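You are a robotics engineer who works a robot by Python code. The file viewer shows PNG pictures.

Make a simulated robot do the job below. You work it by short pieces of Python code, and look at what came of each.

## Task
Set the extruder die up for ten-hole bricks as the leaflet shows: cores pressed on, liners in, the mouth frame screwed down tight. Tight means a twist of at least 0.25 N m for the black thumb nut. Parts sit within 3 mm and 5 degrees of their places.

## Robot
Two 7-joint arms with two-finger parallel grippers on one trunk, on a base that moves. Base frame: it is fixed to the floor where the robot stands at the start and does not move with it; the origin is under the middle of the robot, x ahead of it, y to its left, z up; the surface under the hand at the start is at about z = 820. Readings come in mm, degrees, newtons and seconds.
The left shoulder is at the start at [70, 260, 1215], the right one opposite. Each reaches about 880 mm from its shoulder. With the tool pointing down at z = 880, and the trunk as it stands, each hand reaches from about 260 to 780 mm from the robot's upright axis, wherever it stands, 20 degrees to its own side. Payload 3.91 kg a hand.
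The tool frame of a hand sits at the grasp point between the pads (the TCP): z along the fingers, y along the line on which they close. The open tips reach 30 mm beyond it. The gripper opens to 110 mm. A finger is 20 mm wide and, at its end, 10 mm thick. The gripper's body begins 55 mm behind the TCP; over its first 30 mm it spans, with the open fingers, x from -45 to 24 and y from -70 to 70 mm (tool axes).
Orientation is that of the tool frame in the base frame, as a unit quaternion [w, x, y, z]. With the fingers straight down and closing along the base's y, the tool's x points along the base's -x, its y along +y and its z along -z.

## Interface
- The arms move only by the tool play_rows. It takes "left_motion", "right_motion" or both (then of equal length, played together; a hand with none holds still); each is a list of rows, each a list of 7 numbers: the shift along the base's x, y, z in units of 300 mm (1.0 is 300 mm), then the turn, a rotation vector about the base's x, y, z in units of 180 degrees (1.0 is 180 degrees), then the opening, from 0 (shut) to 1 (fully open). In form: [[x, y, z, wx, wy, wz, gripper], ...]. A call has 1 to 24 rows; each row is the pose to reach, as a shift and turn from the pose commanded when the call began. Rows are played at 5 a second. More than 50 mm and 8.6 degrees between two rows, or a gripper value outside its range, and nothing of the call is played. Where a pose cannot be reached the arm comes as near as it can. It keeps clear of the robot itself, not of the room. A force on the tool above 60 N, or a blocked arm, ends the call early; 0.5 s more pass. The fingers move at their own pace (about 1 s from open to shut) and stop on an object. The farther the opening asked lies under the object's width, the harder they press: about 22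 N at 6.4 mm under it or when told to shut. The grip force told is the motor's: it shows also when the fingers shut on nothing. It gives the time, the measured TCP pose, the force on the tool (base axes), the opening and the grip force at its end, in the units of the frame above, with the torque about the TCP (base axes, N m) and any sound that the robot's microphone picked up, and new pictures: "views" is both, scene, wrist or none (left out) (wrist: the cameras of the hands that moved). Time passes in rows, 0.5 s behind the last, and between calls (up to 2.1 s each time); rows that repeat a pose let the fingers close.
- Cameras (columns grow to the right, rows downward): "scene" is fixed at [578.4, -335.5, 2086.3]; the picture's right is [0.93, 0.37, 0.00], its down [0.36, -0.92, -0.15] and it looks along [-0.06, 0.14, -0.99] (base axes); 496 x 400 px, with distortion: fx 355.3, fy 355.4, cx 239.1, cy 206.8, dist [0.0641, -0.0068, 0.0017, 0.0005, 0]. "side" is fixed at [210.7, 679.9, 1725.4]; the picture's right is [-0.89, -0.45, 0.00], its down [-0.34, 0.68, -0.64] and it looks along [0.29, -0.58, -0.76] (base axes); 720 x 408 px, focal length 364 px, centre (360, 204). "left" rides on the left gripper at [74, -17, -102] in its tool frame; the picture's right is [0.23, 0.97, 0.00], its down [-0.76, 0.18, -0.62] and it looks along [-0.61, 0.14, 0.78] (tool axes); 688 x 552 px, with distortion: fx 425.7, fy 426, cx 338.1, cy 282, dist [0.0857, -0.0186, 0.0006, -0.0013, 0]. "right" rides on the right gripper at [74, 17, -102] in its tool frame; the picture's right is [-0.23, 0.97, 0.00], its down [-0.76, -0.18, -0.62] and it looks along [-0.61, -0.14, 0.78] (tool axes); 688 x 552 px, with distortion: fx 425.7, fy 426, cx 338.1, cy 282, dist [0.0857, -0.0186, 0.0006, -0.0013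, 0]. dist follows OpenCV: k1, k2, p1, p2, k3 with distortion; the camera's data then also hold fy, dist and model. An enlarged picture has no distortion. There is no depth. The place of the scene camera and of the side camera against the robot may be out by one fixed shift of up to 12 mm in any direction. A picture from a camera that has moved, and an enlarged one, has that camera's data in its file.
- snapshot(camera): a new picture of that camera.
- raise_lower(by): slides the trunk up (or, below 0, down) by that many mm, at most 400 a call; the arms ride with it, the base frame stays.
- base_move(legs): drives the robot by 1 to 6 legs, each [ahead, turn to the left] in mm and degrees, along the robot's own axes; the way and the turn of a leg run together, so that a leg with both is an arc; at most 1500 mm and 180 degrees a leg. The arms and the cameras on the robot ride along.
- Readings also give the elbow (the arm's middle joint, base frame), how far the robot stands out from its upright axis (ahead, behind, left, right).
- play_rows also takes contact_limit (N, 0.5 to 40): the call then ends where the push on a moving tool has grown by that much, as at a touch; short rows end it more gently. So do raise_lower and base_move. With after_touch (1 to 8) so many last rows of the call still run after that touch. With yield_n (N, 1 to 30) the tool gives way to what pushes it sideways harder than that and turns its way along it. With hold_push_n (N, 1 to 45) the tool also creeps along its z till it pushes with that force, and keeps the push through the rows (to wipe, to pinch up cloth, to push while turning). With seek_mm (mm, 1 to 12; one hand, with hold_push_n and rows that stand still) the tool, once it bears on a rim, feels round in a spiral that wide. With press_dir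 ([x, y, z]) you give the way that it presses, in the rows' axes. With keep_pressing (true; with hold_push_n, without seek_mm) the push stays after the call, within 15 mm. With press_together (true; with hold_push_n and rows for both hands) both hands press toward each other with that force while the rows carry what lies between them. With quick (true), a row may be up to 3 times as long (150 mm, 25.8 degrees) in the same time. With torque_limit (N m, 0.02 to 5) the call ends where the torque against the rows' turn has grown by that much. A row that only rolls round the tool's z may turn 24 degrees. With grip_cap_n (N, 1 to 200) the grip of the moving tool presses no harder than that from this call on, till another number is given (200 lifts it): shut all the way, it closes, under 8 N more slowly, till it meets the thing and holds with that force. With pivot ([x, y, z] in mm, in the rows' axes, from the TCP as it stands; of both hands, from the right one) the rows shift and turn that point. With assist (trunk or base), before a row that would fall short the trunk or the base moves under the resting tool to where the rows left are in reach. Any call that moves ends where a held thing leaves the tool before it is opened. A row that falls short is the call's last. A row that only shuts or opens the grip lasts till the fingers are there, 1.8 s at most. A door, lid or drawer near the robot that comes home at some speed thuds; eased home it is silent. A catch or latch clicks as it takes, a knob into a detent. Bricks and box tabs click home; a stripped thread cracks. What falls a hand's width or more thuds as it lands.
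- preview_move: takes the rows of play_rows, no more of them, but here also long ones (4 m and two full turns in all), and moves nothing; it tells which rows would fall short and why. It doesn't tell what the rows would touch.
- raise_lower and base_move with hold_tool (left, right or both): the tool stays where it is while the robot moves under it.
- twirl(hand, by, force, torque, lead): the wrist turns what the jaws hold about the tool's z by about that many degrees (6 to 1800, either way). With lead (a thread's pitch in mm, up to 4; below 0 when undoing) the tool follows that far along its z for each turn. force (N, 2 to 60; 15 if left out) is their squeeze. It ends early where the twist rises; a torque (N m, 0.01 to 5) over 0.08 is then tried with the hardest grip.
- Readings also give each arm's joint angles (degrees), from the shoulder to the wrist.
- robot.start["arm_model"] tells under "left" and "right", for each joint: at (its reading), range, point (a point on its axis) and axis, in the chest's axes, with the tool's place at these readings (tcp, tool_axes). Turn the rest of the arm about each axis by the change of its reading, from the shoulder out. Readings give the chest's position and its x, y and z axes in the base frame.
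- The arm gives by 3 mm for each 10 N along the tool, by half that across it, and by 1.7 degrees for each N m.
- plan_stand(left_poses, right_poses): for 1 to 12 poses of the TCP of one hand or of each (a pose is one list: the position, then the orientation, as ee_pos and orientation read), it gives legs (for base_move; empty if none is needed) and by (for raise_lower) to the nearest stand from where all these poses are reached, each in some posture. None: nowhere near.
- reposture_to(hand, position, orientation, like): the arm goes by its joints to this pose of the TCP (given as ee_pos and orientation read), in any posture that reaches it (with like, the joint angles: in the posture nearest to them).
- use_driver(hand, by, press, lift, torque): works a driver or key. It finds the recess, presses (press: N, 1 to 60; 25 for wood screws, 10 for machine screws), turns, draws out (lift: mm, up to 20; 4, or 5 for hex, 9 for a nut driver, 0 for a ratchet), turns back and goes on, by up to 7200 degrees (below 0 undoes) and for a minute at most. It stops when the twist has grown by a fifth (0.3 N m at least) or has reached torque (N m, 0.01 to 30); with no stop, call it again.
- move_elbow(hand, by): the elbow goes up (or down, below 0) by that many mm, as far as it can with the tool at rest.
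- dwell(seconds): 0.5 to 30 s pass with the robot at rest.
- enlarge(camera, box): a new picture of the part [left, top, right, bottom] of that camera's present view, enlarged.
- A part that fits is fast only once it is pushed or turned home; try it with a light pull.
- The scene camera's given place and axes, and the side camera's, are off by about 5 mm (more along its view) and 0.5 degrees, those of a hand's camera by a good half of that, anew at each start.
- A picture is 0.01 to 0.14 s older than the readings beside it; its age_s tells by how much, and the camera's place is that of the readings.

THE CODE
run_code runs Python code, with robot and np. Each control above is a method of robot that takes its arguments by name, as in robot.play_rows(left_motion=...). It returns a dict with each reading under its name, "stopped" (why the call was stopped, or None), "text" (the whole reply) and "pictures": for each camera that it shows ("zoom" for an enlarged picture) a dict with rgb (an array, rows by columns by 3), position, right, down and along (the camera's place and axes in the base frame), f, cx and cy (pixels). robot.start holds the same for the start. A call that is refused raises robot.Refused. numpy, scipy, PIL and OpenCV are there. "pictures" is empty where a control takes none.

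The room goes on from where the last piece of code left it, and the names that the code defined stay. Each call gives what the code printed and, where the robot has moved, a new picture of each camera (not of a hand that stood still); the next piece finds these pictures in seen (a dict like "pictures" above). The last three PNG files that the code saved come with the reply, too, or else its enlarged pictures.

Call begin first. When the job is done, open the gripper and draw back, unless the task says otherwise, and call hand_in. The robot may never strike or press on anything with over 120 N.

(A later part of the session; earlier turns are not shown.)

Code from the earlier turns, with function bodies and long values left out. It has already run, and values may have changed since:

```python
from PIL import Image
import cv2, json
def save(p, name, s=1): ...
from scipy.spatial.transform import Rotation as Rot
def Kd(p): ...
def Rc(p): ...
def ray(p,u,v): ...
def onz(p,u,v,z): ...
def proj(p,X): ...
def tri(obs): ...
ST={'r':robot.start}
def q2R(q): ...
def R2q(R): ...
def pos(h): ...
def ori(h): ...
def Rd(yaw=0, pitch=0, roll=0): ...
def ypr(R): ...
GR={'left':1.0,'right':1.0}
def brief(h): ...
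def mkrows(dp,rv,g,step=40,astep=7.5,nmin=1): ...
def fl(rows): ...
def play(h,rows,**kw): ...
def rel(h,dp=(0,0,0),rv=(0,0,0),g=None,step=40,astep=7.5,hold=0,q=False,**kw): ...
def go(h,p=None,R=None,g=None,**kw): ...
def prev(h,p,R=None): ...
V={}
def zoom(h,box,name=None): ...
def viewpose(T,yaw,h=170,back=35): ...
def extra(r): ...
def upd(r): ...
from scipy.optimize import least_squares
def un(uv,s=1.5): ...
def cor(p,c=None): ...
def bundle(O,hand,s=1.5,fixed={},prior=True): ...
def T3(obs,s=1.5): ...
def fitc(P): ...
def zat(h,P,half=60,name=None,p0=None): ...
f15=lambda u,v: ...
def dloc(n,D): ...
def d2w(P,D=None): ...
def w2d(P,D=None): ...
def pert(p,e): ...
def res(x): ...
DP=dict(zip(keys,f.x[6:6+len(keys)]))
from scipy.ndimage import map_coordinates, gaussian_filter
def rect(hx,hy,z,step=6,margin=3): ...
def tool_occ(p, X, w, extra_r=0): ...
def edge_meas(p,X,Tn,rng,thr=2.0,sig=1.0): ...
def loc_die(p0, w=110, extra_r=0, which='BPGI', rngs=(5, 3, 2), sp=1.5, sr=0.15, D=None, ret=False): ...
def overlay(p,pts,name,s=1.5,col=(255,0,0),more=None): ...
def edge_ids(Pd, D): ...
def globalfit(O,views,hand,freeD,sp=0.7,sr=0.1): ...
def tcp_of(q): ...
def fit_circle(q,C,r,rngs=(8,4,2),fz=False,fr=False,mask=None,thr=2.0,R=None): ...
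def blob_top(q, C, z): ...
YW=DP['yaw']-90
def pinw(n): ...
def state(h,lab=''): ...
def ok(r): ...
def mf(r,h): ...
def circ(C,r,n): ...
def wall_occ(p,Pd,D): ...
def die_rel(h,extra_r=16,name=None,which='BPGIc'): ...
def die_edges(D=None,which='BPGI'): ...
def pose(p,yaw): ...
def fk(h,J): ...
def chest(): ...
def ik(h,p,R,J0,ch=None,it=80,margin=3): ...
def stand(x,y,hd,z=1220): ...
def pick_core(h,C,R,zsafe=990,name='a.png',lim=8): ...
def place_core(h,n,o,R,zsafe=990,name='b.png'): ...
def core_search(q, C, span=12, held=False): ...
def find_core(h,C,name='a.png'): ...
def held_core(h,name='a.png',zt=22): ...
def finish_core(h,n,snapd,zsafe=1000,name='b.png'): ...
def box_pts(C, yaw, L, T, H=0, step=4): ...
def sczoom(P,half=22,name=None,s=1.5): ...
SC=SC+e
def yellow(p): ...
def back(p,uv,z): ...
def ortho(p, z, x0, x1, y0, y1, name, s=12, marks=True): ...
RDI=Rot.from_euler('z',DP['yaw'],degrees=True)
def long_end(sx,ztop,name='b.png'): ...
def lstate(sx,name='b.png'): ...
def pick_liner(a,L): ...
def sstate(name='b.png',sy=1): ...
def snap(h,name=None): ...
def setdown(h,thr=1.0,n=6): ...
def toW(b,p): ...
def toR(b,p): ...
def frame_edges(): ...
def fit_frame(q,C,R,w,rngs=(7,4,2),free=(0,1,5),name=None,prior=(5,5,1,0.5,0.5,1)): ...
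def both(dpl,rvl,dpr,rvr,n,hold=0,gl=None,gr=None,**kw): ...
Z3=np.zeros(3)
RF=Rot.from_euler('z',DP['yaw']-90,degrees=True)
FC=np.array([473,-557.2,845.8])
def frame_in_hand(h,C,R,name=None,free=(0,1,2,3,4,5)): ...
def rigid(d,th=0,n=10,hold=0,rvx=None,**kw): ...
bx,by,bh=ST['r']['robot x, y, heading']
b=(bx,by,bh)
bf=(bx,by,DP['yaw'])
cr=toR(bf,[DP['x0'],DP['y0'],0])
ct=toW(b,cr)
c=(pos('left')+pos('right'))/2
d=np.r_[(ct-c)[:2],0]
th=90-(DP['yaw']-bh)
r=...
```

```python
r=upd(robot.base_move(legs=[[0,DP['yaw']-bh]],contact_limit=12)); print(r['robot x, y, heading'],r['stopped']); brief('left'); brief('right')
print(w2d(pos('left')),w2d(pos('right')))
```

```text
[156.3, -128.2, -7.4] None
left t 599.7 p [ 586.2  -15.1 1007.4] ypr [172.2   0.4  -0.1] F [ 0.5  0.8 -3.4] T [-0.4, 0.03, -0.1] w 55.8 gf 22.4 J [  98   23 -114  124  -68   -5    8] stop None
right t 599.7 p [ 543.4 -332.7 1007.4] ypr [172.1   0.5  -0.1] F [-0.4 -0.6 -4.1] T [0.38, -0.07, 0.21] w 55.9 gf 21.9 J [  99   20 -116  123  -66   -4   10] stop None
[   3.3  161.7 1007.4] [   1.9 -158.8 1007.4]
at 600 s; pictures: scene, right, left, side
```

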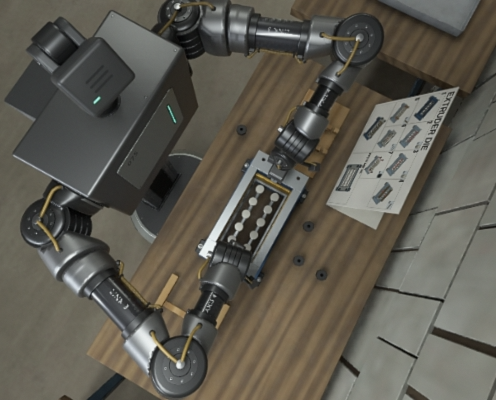

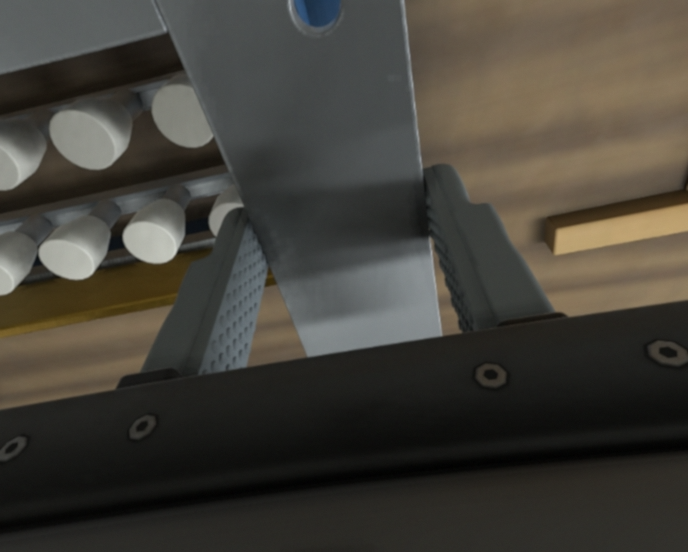

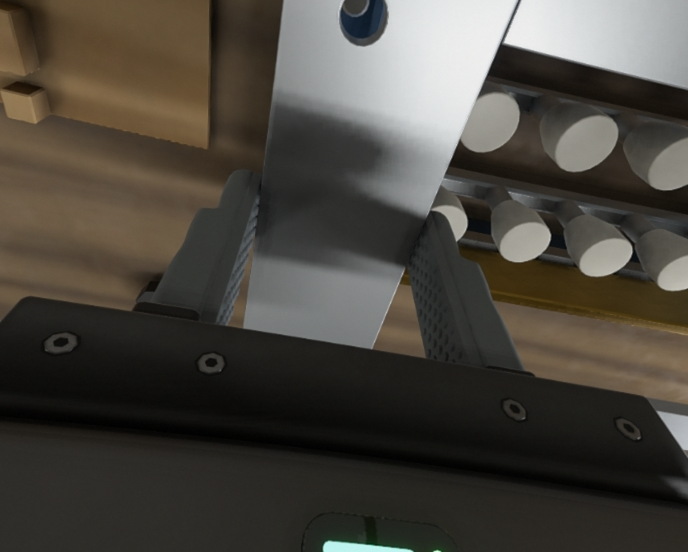

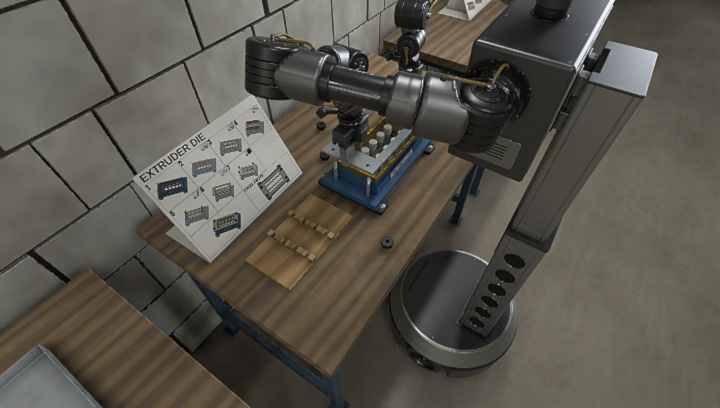

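```python
ok(rigid(RDI.apply([-2.2,-1.4,-37]),0.25,10,3))
def frame_scene(name='c.png'):
    zt=(pos('left')[2]+pos('right')[2])/2-19.2
    z=pert(sczoom(d2w([0,0,zt]),66),SC)
    c,r_,inl=fit_frame(z,d2w([0,0,zt]),RDI,0,rngs=(6,3,1.5),free=(0,1,5))
    print('scene: frame in die',w2d(c),'yaw err',round(r_.as_euler('ZYX',degrees=True)[0]-DP['yaw'],2),inl)
    if name: ortho(z,zt,-105,105,-205,205,name,s=2.6,marks=False)
    return w2d(c),r_.as_euler('ZYX',degrees=True)[0]-DP['yaw']
frame_scene()
zl=zoom('left',[320,0,410,72],'hl'); zr=zoom('right',[270,0,360,72],'hr')
Image.fromarray(np.hstack([zl['rgb'],zr['rgb']])).save('a.png')
```

```text
left t 602.4 p [582.8 -16.1 970.3] ypr [172.5   0.5  -0.1] F [ 1.3  2.7 -3.4] T [-0.07, 0.0, 0.1] w 55.8 gf 22.6 J [  93   23 -116  122  -67  -10    6] stop None
right t 602.4 p [ 542.7 -334.2  972. ] ypr [172.4   0.5   0. ] F [-1.6 -2.5 -3.2] T [0.13, -0.01, 0.13] w 55.9 gf 22.0 J [  94   20 -118  120  -65   -9    8] stop None
  mean [ 0.4  2.2 -3.8] [-0.7 -1.8 -3.7] span 320.6
scene: frame in die [ -0.8  -1.1 951.9] yaw err -0.13 (398, 419)
at 602 s; pictures: scene, right, left, side, c.png, a.png
```

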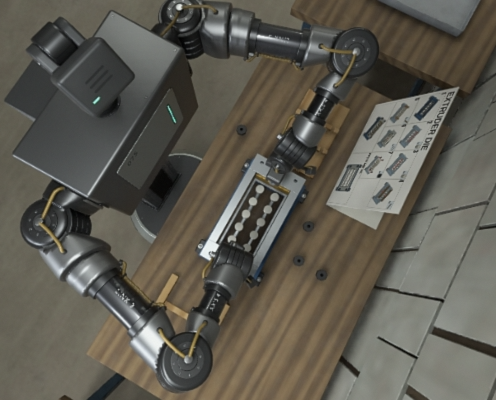

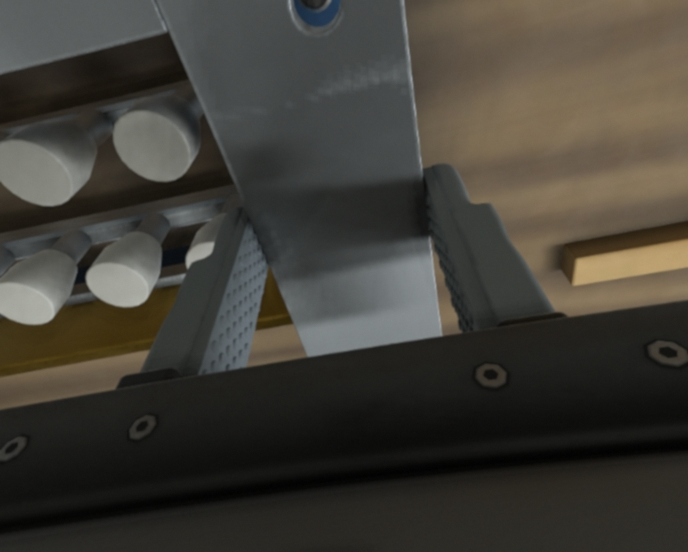

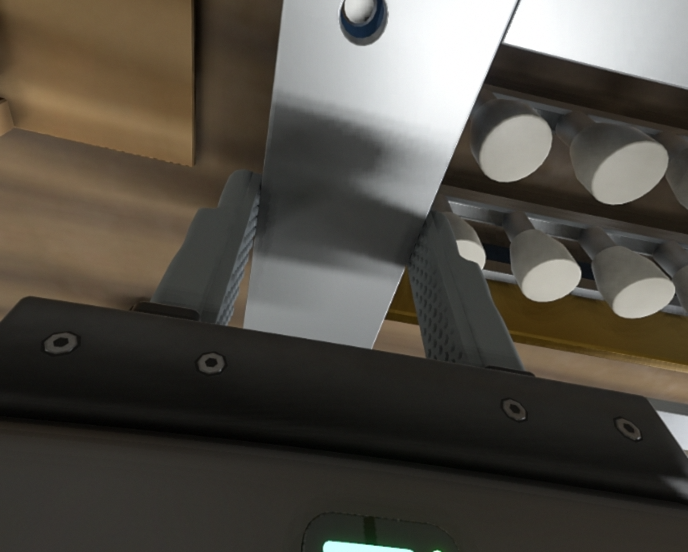

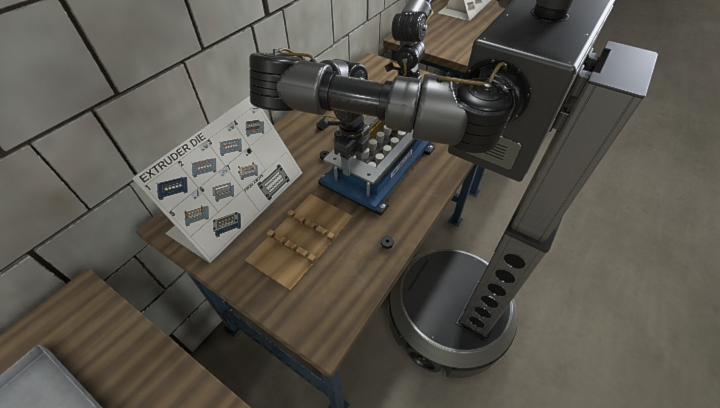

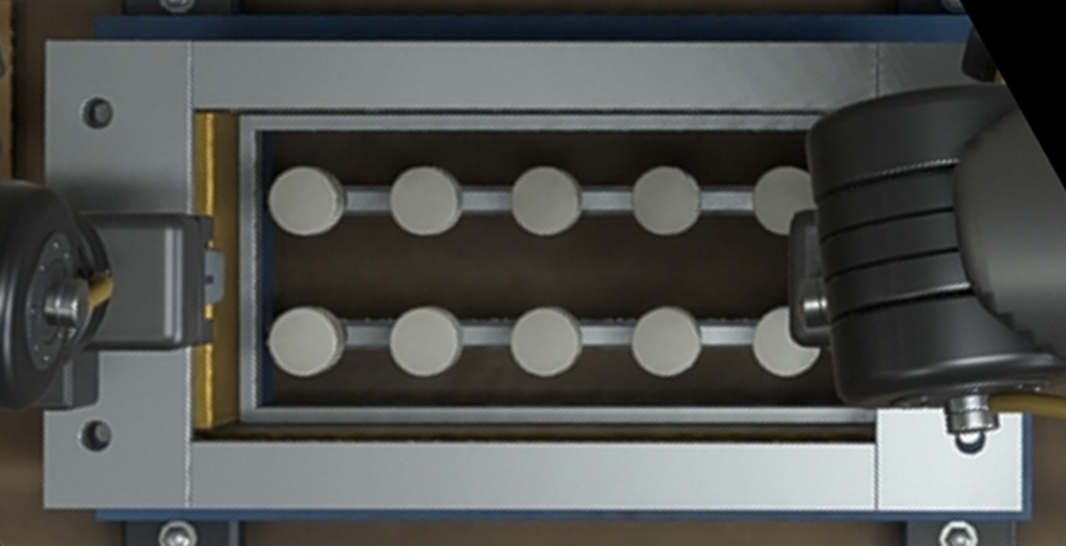

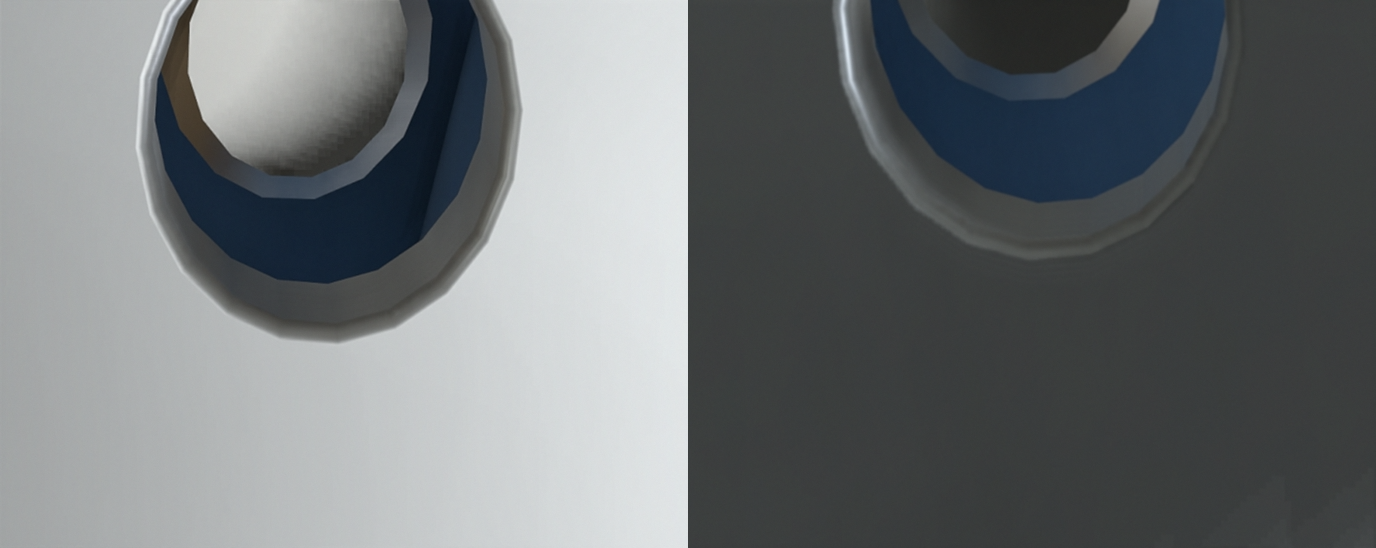

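```python
for k,h,hole,stud,dx in [('hl','left',[(138,150),(521,110),(338,343),(185,275),(485,245)],[(189,70),(405,60),(300,177),(232,153),(385,120)],0),('hr','right',[(840,70),(1035,259),(1243,50),(1195,180),(900,190)],[(935,25),(1040,73),(1120,30),(985,63),(1090,62)],688)]:
    p=cor(V[k]); zt=tcp_of(p)[2]-19.2
    a=fitc([w2d(onz(p,u-dx,v,zt)) for u,v in hole]); b_=fitc([w2d(onz(p,u-dx,v,DP['Sz'])) for u,v in stud]); print(h,'hole',a,'stud',b_,'stud-hole',b_[0]-a[0])
```

```text
left hole (array([ 63.3, 167.1]), np.float64(6.30613996503807), np.float64(0.0077119437771928645)) stud (array([ 63.5, 167.7]), np.float64(3.9445740807922594), np.float64(0.01965869934791975)) stud-hole [0.2 0.6]
right hole (array([  63.5, -168.9]), np.float64(6.297066309978833), np.float64(0.0039731591395595345)) stud (array([  64.9, -168.3]), np.float64(4.381424845816966), np.float64(0.09762276975368422)) stud-hole [1.4 0.6]
at 602 s; pictures: none, as the robot has not moved
```

```python
ok(rigid(RDI.apply([0.7,0.7,-4.5]),0.17,4,3))
c_,ye=frame_scene(None)
zl=zoom('left',[320,0,410,72],'hl'); zr=zoom('right',[270,0,360,72],'hr')
Image.fromarray(np.hstack([zl['rgb'],zr['rgb']])).save('a.png')
if np.abs(c_[:2]).max()<1.1 and abs(ye)<0.25:
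    r=rigid([0,0,-14],0,10,0,contact_limit=3)
    c_,ye=frame_scene()
    zl=zoom('left',[320,0,410,72],'hl'); zr=zoom('right',[270,0,360,72],'hr')
    Image.fromarray(np.hstack([zl['rgb'],zr['rgb']])).save('b.png')
```

```text
left t 603.9 p [582.5 -17.4 967.8] ypr [172.5   0.5  -0.1] F [ 0.7 -3.4 -3.8] T [0.37, -0.1, 0.16] w 55.8 gf 21.5 J [  93   23 -116  121  -67  -10    6] stop None
right t 603.9 p [ 543.7 -334.6  964.9] ypr [172.4   0.5  -0.1] F [-0.1  2.7 -2.9] T [-0.3, 0.09, -0.01] w 55.9 gf 21.6 J [  94   20 -118  120  -65   -9    7] stop None
  mean [ 0.6 -1.7 -4. ] [-0.4  1.5 -3.2] span 319.6
scene: frame in die [  0.1  -0.7 947.1] yaw err -0.12 (404, 427)
left t 606.3 p [583.6 -16.2 952.5] ypr [172.7   0.6   0. ] F [ 1.2  1.  -2.6] T [-0.12, -0.02, -0.06] w 55.8 gf 22.0 J [  91   22 -117  120  -66  -12    5] stop None
right t 606.3 p [ 543.8 -334.3  952. ] ypr [172.5   0.4   0.1] F [-0.9 -0.7 -3.8] T [0.13, -0.03, 0.28] w 55.9 gf 21.9 J [  92   19 -118  118  -64  -11    6] stop None
scene: frame in die [ -0.4  -1.  933. ] yaw err -0.04 (370, 396)
at 606 s; pictures: scene, right, left, side, a.png, c.png, b.png
```

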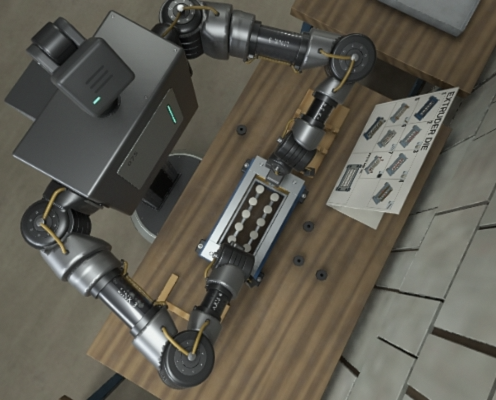

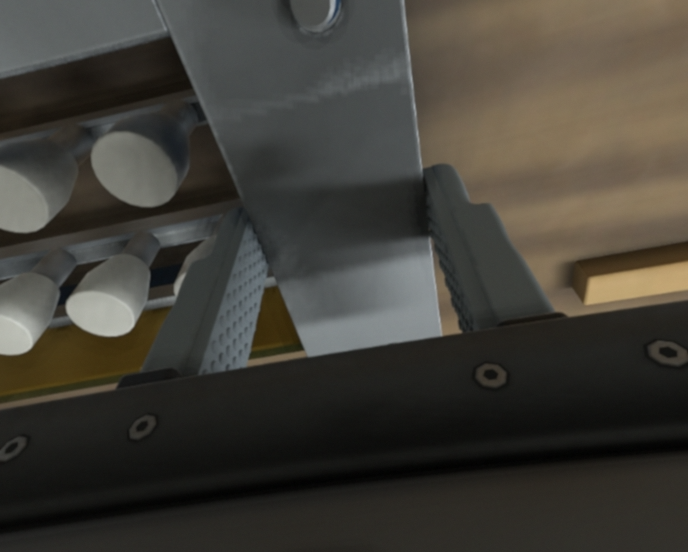

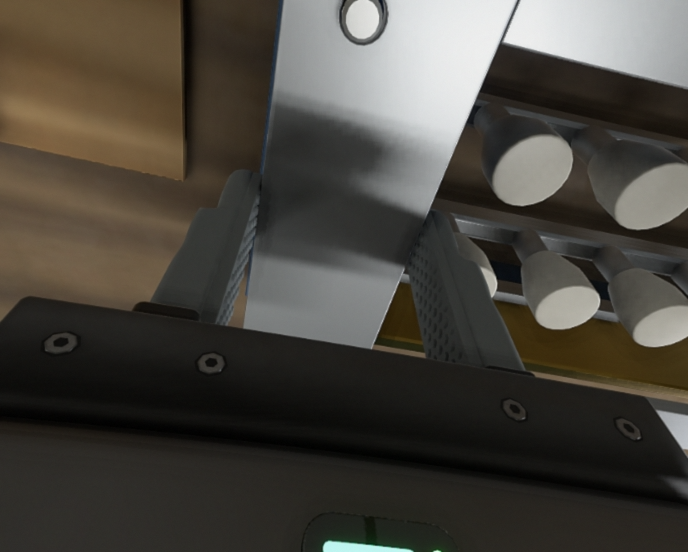

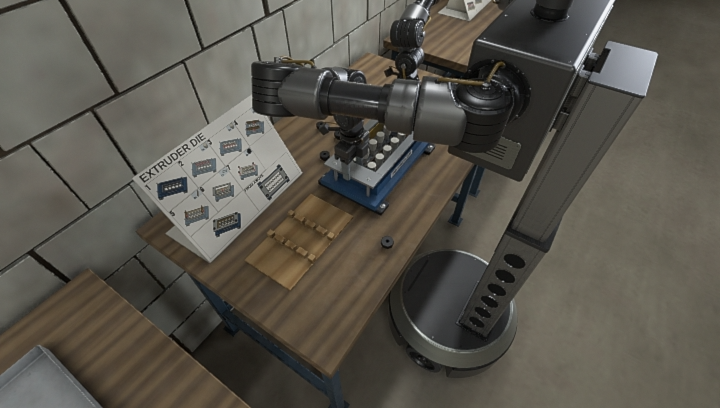

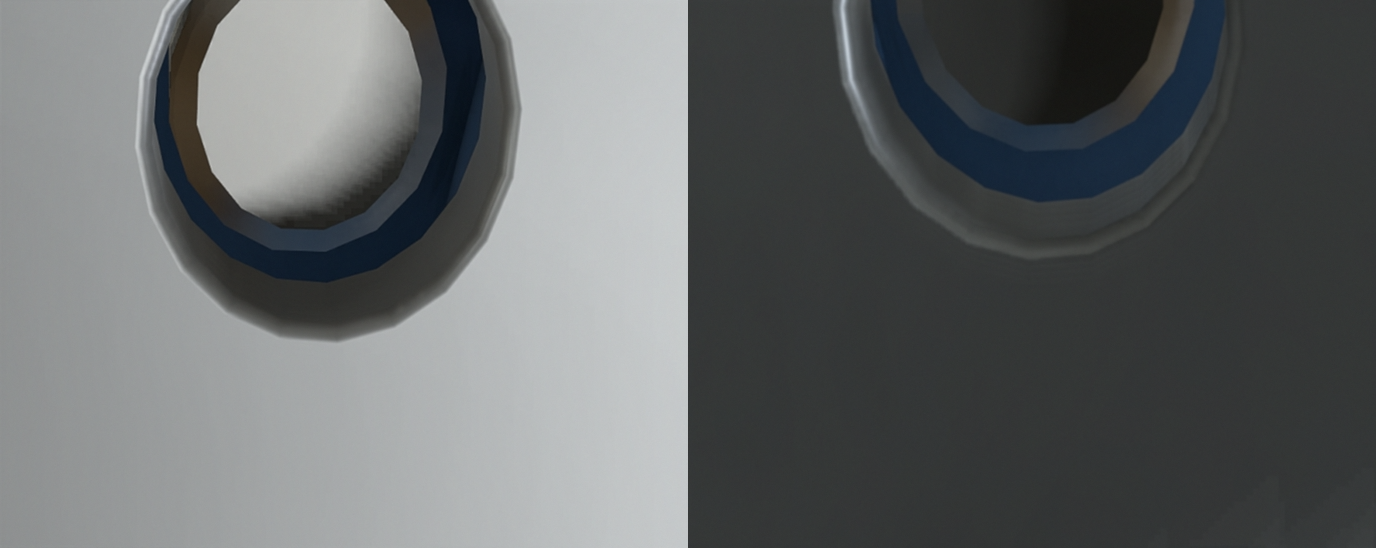

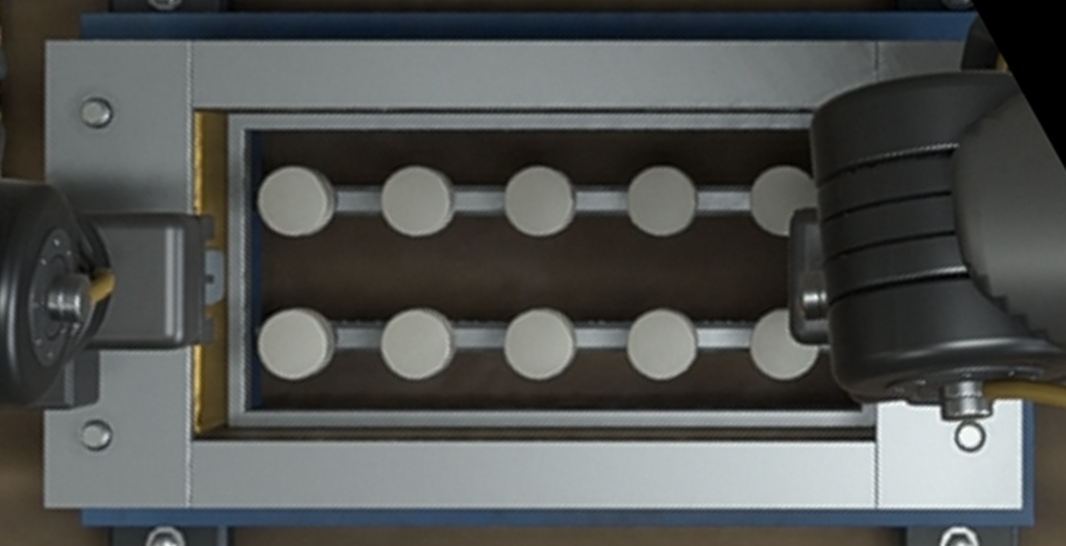

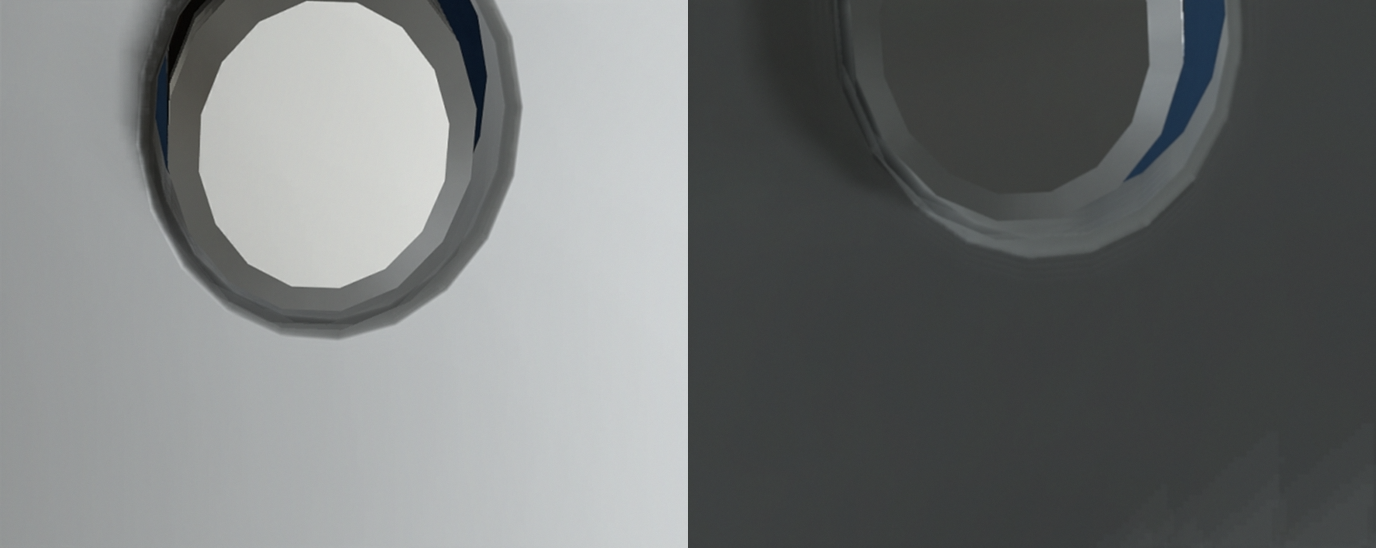

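```python
r=rigid(RDI.apply([0.3,0.7,-13]),0,12,0,contact_limit=3.5)
r=both(Z3,Z3,Z3,Z3,3); print(mf(r,'left'),mf(r,'right'))
c_,ye=frame_scene(None)
save(zoom('side',[320,140,400,195]),'a.png',1.4)
```

```text
! stopped in row 10 (right hand): the force on the tool changed by as much as was asked; the commanded pose now lies on the row's line, as far along as the tool got
left t 608.9 p [583.  -14.7 944.1] ypr [172.7   0.2  -0.2] F [ 1.  -1.6 -3.7] T [0.36, -0.16, 0.17] w 55.8 gf 21.4 J [  90   22 -117  119  -66  -13    4] stop stopped in row 10 (right hand): the force on the tool changed by as much as was asked; the commanded pose now lies on the row's line, as far along as the tool got
right t 608.9 p [ 545.2 -332.2  942.6] ypr [172.7   0.5   0. ] F [-0.1  0.9 -1.4] T [-0.27, 0.06, 0.17] w 55.9 gf 22.2 J [  91   19 -119  117  -64  -12    5] stop stopped in row 10 (right hand): the force on the tool changed by as much as was asked; the commanded pose now lies on the row's line, as far along as the tool got
left t 609.5 p [582.9 -14.7 944. ] ypr [172.7   0.2  -0.1] F [ 0.8 -1.5 -4.6] T [0.13, -0.14, 0.24] w 55.8 gf 21.9 J [  90   22 -117  119  -66  -13    4] stop None
right t 609.5 p [ 545.2 -332.2  942.6] ypr [172.5   0.5   0. ] F [-1.2  1.  -2.4] T [-0.13, 0.05, 0.13] w 55.9 gf 21.7 J [  91   19 -119  117  -64  -12    5] stop None
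[ 0.7 -1.2 -3.6] [-1.2  0.7 -2.2]
scene: frame in die [  0.3  -0.  924.1] yaw err 0.14 (385, 429)
at 610 s; pictures: scene, right, left, side, a.png
```

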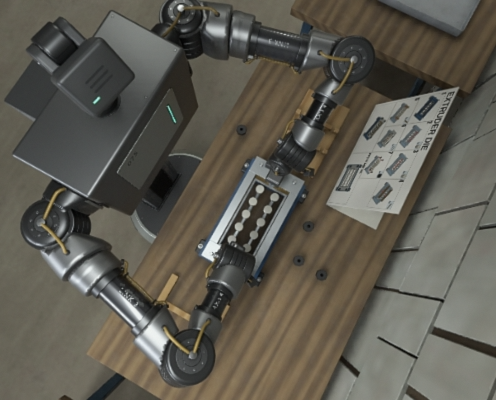

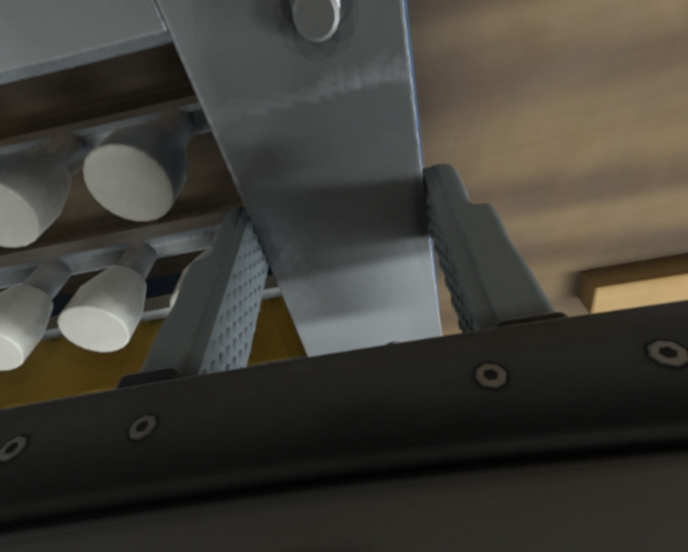

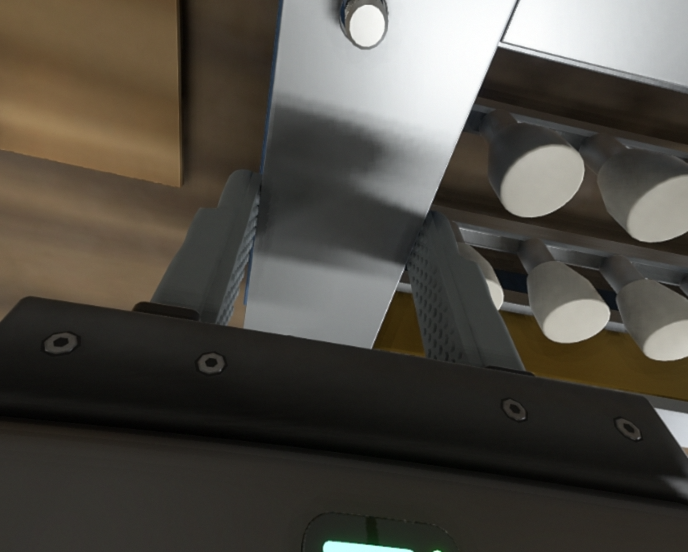

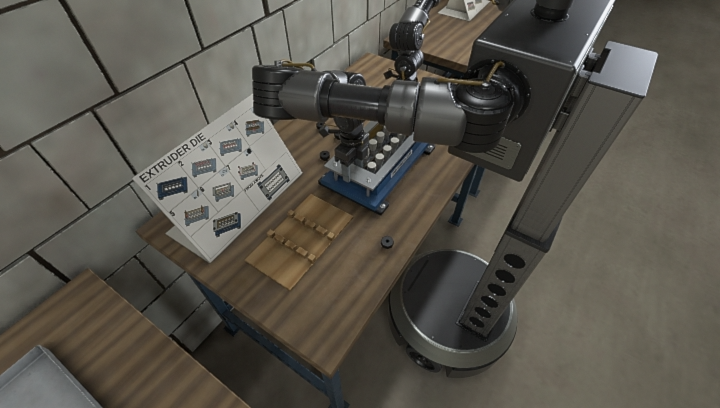

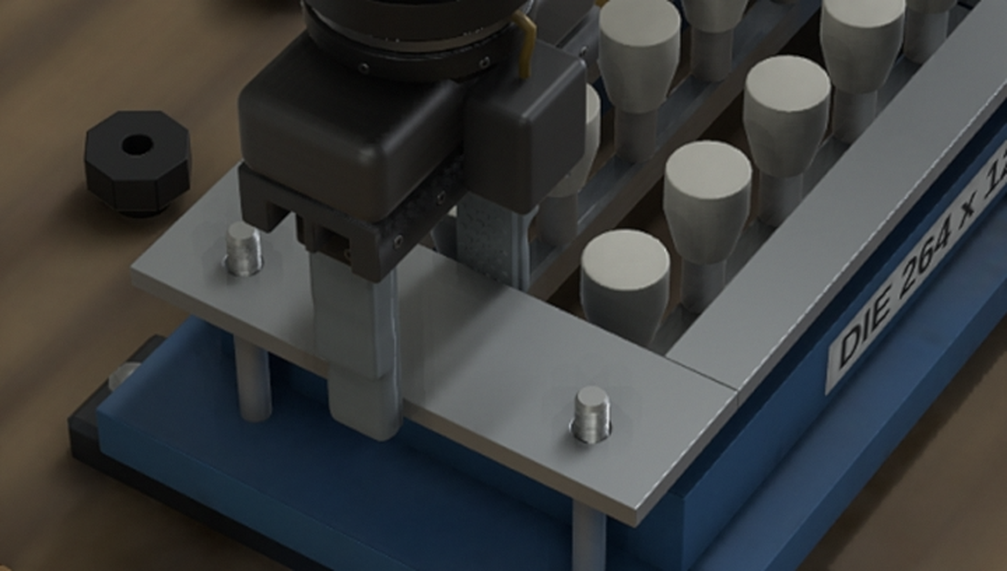

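```python
for i in range(4):
    fl_,fr_=mf(r,'left')[2],mf(r,'right')[2]
    if fl_>0.3 and fr_>0.3: break
    r=both([0,0,-1.5 if fl_<=0.3 else 0],Z3,[0,0,-1.5 if fr_<=0.3 else 0],Z3,2,3); print(mf(r,'left'),mf(r,'right'))
r=both(Z3,Z3,Z3,Z3,1,3,gl=0.58,gr=0.58)
r=both([0,0,70],Z3,[0,0,70],Z3,6,0)
save(zoom('side',[320,140,400,195]),'a.png',1.4)
```

```text
left t 610.6 p [583.  -15.9 943.5] ypr [172.5   0.3   0. ] F [ 1.8  2.7 -2.4] T [-0.12, -0.07, -0.03] w 55.8 gf 22.1 J [  90   22 -117  119  -66  -13    4] stop None
right t 610.6 p [ 543.7 -332.   943.4] ypr [172.4   0.3   0. ] F [ 0.  -1.7  1.6] T [0.13, -0.07, 0.24] w 55.9 gf 22.2 J [  91   19 -119  117  -64  -12    5] stop None
[ 1.1  0.9 -1.8] [ 0.3 -1.7  0.6]
left t 611.7 p [582.8 -16.2 943.5] ypr [172.5   0.3   0. ] F [1.6 0.8 2.5] T [0.07, -0.09, 0.05] w 55.8 gf 22.2 J [  90   22 -117  119  -66  -13    4] stop None
right t 611.7 p [ 543.3 -332.1  943.4] ypr [172.4   0.3   0. ] F [ 0.6 -2.3 -0.6] T [-0.09, -0.05, 0.11] w 55.9 gf 22.0 J [  91   19 -119  117  -64  -12    5] stop None
[2. 2. 3.] [ 0.5 -2.3  0.8]
left t 613.8 p [583.3 -16.1 943.4] ypr [172.5   0.4  -0.1] F [-0.3 -0.8 -0.4] T [-0.02, 0.01, 0.01] w 63.8 gf 0.1 J [  90   22 -117  118  -66  -13    3] stop None
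right t 613.8 p [ 543.5 -332.   943.2] ypr [172.4   0.5   0. ] F [-0.6 -0.1 -0.3] T [0.02, -0.02, -0.02] w 63.6 gf 0.0 J [  91   19 -119  117  -64  -12    5] stop None
left t 615.4 p [ 582.2  -15.4 1012.7] ypr [172.5   0.4  -0.1] F [-0.4 -0.5  0.5] T [0.02, 0.0, 0.02] w 63.8 gf 0.1 J [  98   24 -113  125  -70   -5    9] stop None
right t 615.4 p [ 542.8 -333.1 1013.3] ypr [172.4   0.3   0. ] F [ 0.4 -0.2 -0.1] T [0.0, -0.03, 0.03] w 63.6 gf 0.0 J [  99   20 -114  124  -68   -4   11] stop None
at 615 s; pictures: scene, right, left, side, a.png
```

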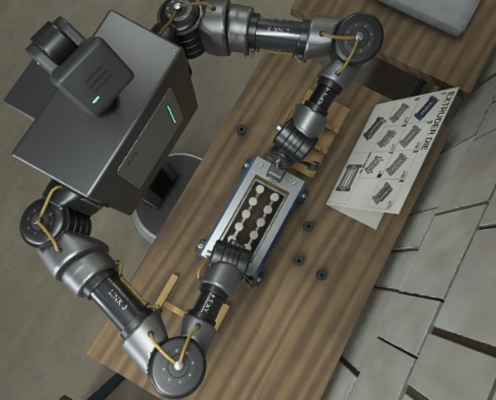

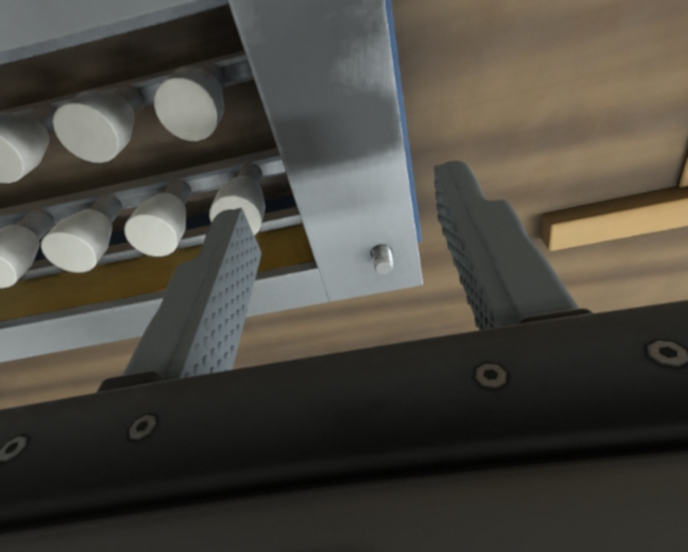

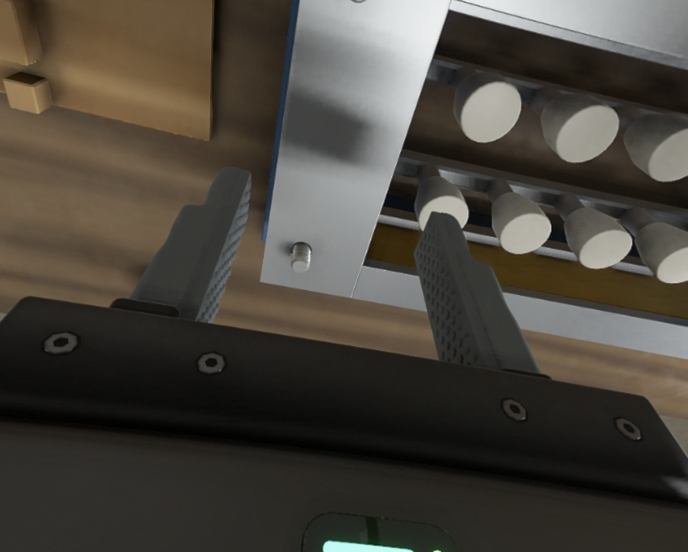

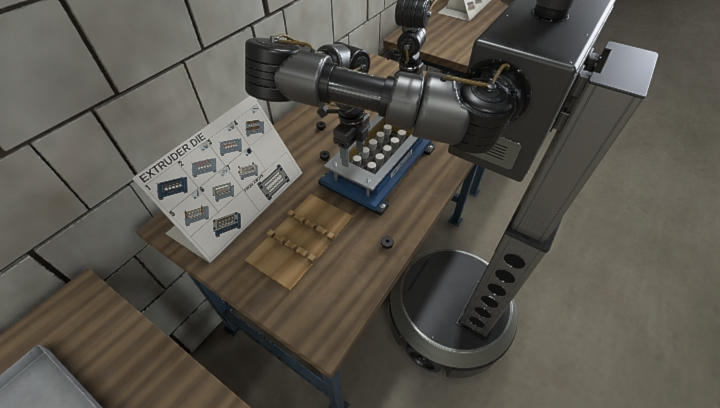

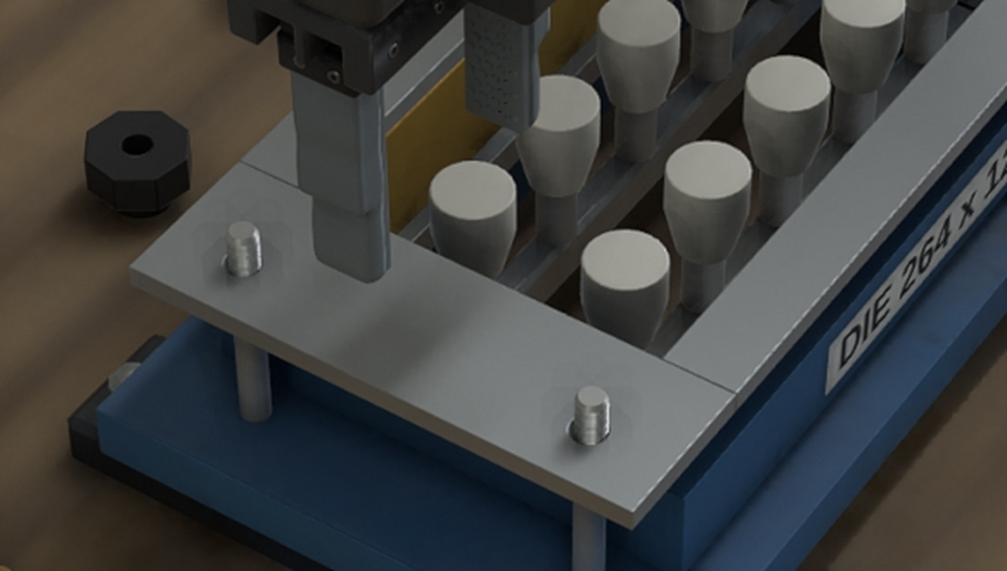

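```python
ok(go('right',[560,-430,1050],Rd(-187),q=True))
ok(go('left',[735,-110,1000],Rd(YW),g=0.55,q=True))
ok(go('left',[748,-110,925],Rd(YW),step=25))
save(zat('left',[750,-122.5,840],60,'n1'),'a.png',1.5)
save(zoom('side',[312,145,338,165],'ns'),'b.png',1.2)
```

```text
left t 620.7 p [ 747.1 -109.7  925.7] ypr [-97.3  -0.2  -0. ] F [ 0.2 -0.6  0.5] T [-0.04, 0.01, 0.01] w 60.9 gf 0.1 J [  87    5 -116   68  -65    6   65] stop None
at 621 s; pictures: scene, right, left, side, a.png, b.png
```

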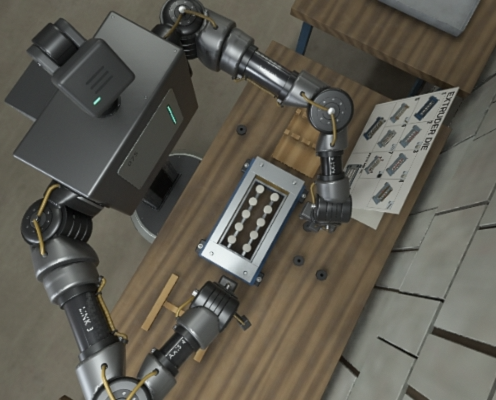

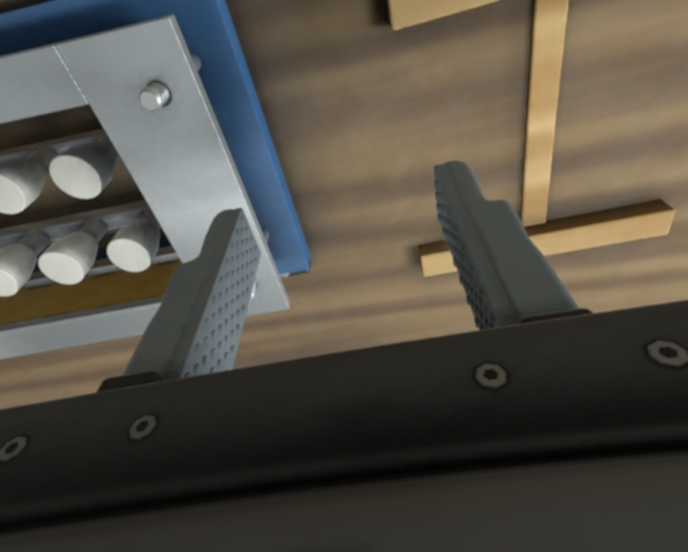

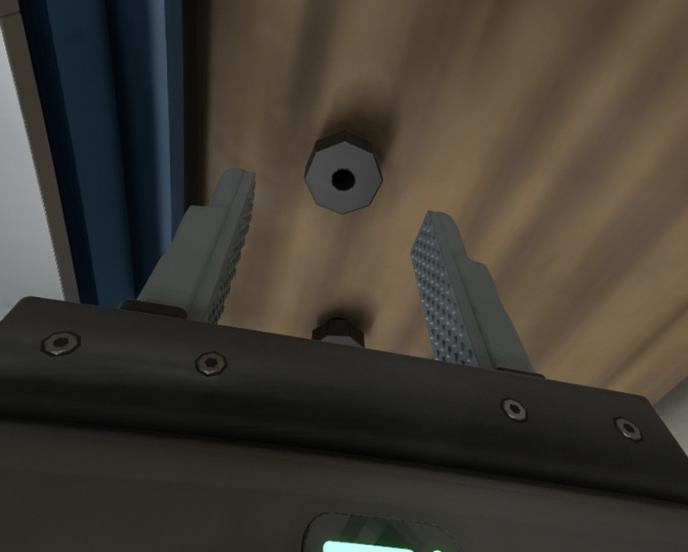

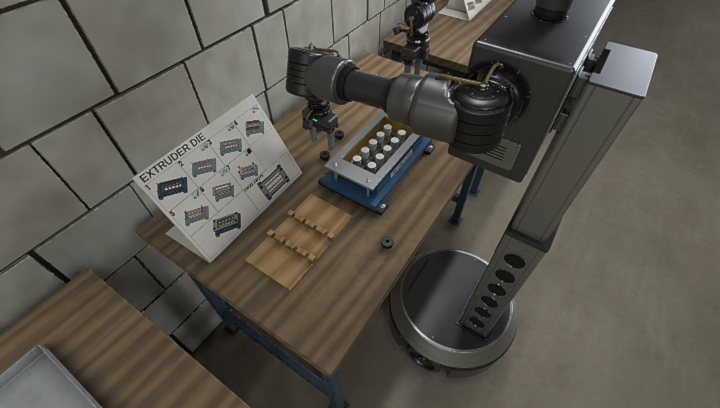

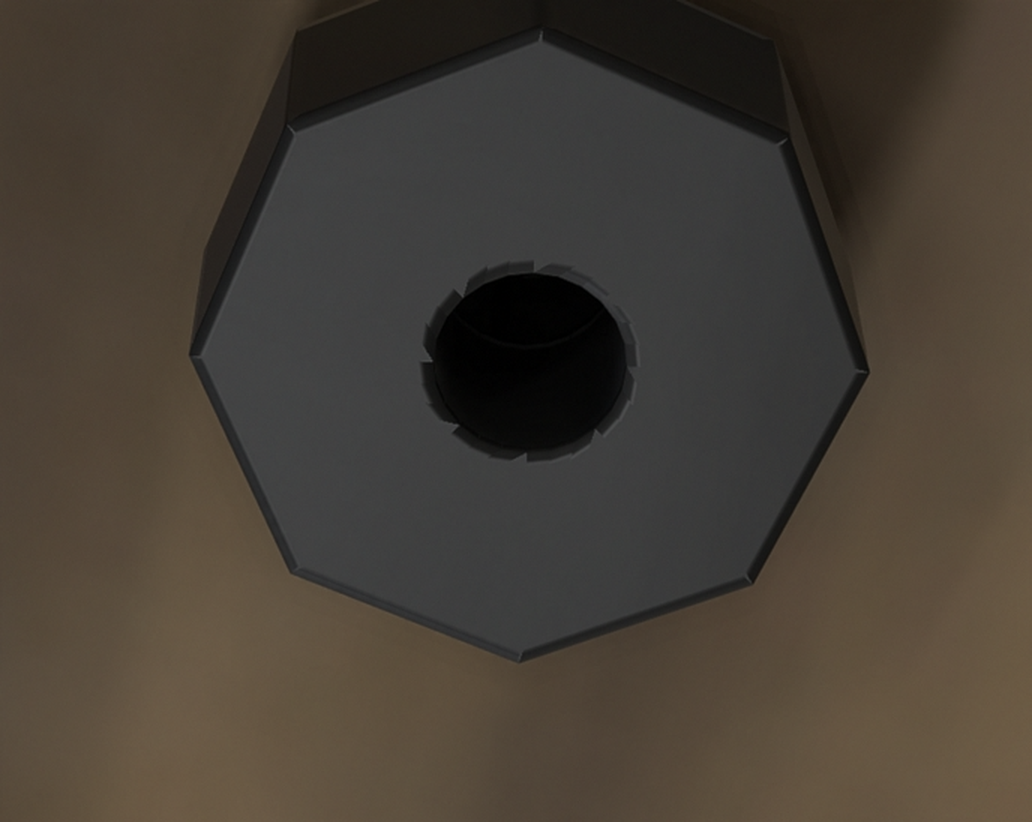

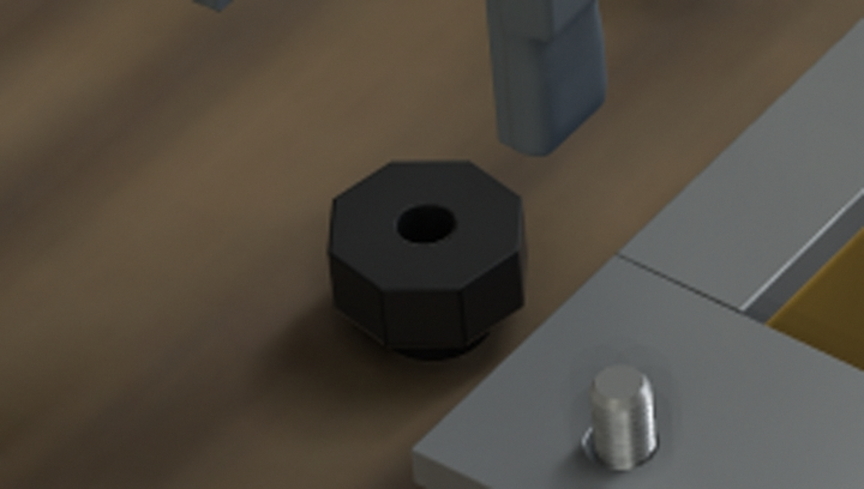

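```python
p=cor(V['n1'])
X,e=tri([(p,*un((529,361))),(cor(V['c1']),*un((689,178))),(cor(V['l8']),*un((859,283))),(cor(V['r11']),*un((944,141)))]); print(X,np.round(e,1))
ZN=843.5
P=np.array([onz(p,*un(uv),ZN) for uv in [(541,28),(789,137),(869,371),(753,585),(519,662),(291,573),(190,356),(287,125)]])
c,r_,e=fitc(P); print(c,r_,e,'AF',2*r_*np.cos(np.pi/8)); print(np.degrees(np.arctan2(P[:,1]-c[1],P[:,0]-c[0]))%45)
for uv,i in [((776,41),1),((297,33),7)]:
    print([(dz,np.round(onz(p,*un(uv),ZN-dz)[:2]-P[i,:2],1).tolist()) for dz in (12,14,16,18)])
print(w2d(np.r_[c,ZN]))
s=V['ns']; top=onz(s,*un((426,223),1.2),ZN); print(top)
for uv in [(385,290),(385,347),(440,358)]: print(uv,[(dz,np.round(onz(s,*un(uv,1.2),ZN-dz)[:2]-top[:2],1).tolist()) for dz in (0,14,16,24,26)])
```

```text
[ 750.4 -121.2  841.3] [2.1 0.7 1.4 0.9]
[ 750.1 -118. ] 18.8647862642165 0.06676904774294101 AF 34.85757982941937
[4.4 4.2 4.3 4.  4.1 4.1 4.2 4.3]
[(12, [-0.0, 0.7]), (14, [0.2, -0.1]), (16, [0.5, -0.8]), (18, [0.7, -1.5])]
[(12, [0.0, 0.5]), (14, [0.0, -0.3]), (16, [-0.0, -1.0]), (18, [-0.0, -1.8])]
[179.1  80.8 843.5]
[ 764.8 -137.6  843.5]
(385, 290) [(0, [-2.5, 19.3]), (14, [6.2, 6.6]), (16, [7.5, 4.8]), (24, [12.5, -2.4]), (26, [13.7, -4.2])]
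(385, 347) [(0, [-10.3, 32.5]), (14, [-1.7, 20.1]), (16, [-0.5, 18.3]), (24, [4.5, 11.2]), (26, [5.7, 9.4])]
(440, 358) [(0, [-20.8, 30.5]), (14, [-12.4, 18.0]), (16, [-11.2, 16.3]), (24, [-6.3, 9.1]), (26, [-5.1, 7.3])]
at 621 s; pictures: none, as the robot has not moved
```

```python
AF=34.9; ZN=842.5; HN=24.
def octa(th,n=5,af=AF):
    P=[];T_=[];N=[]
    for k in range(8):
        a=np.radians(th+45*k); nn=np.array([np.cos(a),np.sin(a),0]); tt=np.array([-nn[1],nn[0],0])
        for s in np.linspace(-5.2,5.2,n): P.append(nn*af/2+tt*s);T_.append(tt);N.append(nn)
    return np.array(P),np.array(T_),np.array(N)
def fit_nut(q,C,span=8,th0=None,w=None,fz=False,name=None):
    img=cv2.GaussianBlur(q['rgb'],(0,0),1.5).astype(float); g=np.sqrt(img.mean(2)); C=np.array(C,float)
    v=C-q['position']; v[2]=0; v/=np.linalg.norm(v)
    gx,gy=np.meshgrid(np.arange(-span,span+.1,0.6),np.arange(-span,span+.1,0.6)); Cs=C+np.c_[gx.ravel(),gy.ravel(),0*gx.ravel()]; best=(-1e9,)
    ty=q['tR'].apply([0,1,0]) if 'tR' in q else None
    for th in (np.arange(0,45,3.) if th0 is None else [th0]):
        P,T_,N=octa(th,3); k=N@v>-0.2
        if w: k&=np.abs(N@ty)<0.9
        def samp(d):
            uv=proj(q,(Cs[:,None,:]+(P[k]+d*N[k])[None]).reshape(-1,3)); return map_coordinates(g,[uv[:,1],uv[:,0]],order=1,mode='nearest').reshape(len(Cs),-1)
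        sc=np.clip(np.abs(samp(0.7)-samp(-0.7)),0,1.2).mean(1)
        if sc.max()>best[0]: best=(sc.max(),Cs[sc.argmax()],th)
    x=np.r_[best[1],best[2]]; free=[0,1,3]+([2] if fz else []); sc_=q['f']/425.7
    for rng in (2,1.3,1):
        P,T_,N=octa(x[3]); k=np.abs(N@ty)<0.9 if w else np.ones(len(P),bool)
        m,n,okk=edge_meas(q,x[:3]+P,T_,rng*sc_,thr=1.0/sc_,sig=max(1,sc_*.5)); okk&=k
        def r_(y):
            z=x.copy(); z[free]=y; P,_,_=octa(z[3]); return ((proj(q,z[:3]+P[okk])-m[okk])*n[okk]).sum(1)/(0.6*sc_)
        f=least_squares(r_,x[free],loss='cauchy'); x[free]=f.x
    if name: overlay(q,np.vstack([x[:3]+octa(x[3],9)[0],circ(x[:3],5,24)[0]]),name,1.0)
    return x[:3],x[3]%45,(int((np.abs(f.fun)<1.5).sum()),int(okk.sum()),round(best[0],2))
def find_nut(h,C,name=None,span=8,th0=None,z=None):
    C=np.array([C[0],C[1],ZN if z is None else z]); q=cor(zat(h,C,95)); C1,th,inl=fit_nut(q,C,span,th0,name=name); d=C1-tcp_of(q)
    print('nut',C1,'flat',round(th,1),inl,'rel',d); assert inl[0]>=18
    return C1,th,d
def flat_yaw(th,y0): return y0+((th-90-y0+22.5)%45-22.5)
C,th,d=find_nut('left',[750,-119.5],'a.png'); ps=flat_yaw(th,YW); print(ps)
ok(rel('left',d+[0,0,42],(Rd(ps)*ori('left').inv()).as_rotvec(),g=0.47,step=15,contact_limit=6))
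C,th,d=find_nut('left',C,'b.png',4,th)
```

```text
nut [ 750.1 -118.8  842.5] flat 26.9 (40, 40, np.float64(1.14)) rel [  4.2  -9.8 -82.3]
-108.06957043025804
left t 622.8 p [ 752.4 -119.7  884.7] ypr [-108.2    0.3   -0.1] F [1.  0.2 0.4] T [-0.05, 0.0, -0.01] w 52.0 gf 0.1 J [  83    1 -120   60  -60    9   52] stop None
nut [ 748.6 -122.2  842.5] flat 26.7 (40, 40, np.float64(1.04)) rel [ -1.5  -0.4 -42.7]
at 623 s; pictures: scene, left, side, a.png, b.png
```

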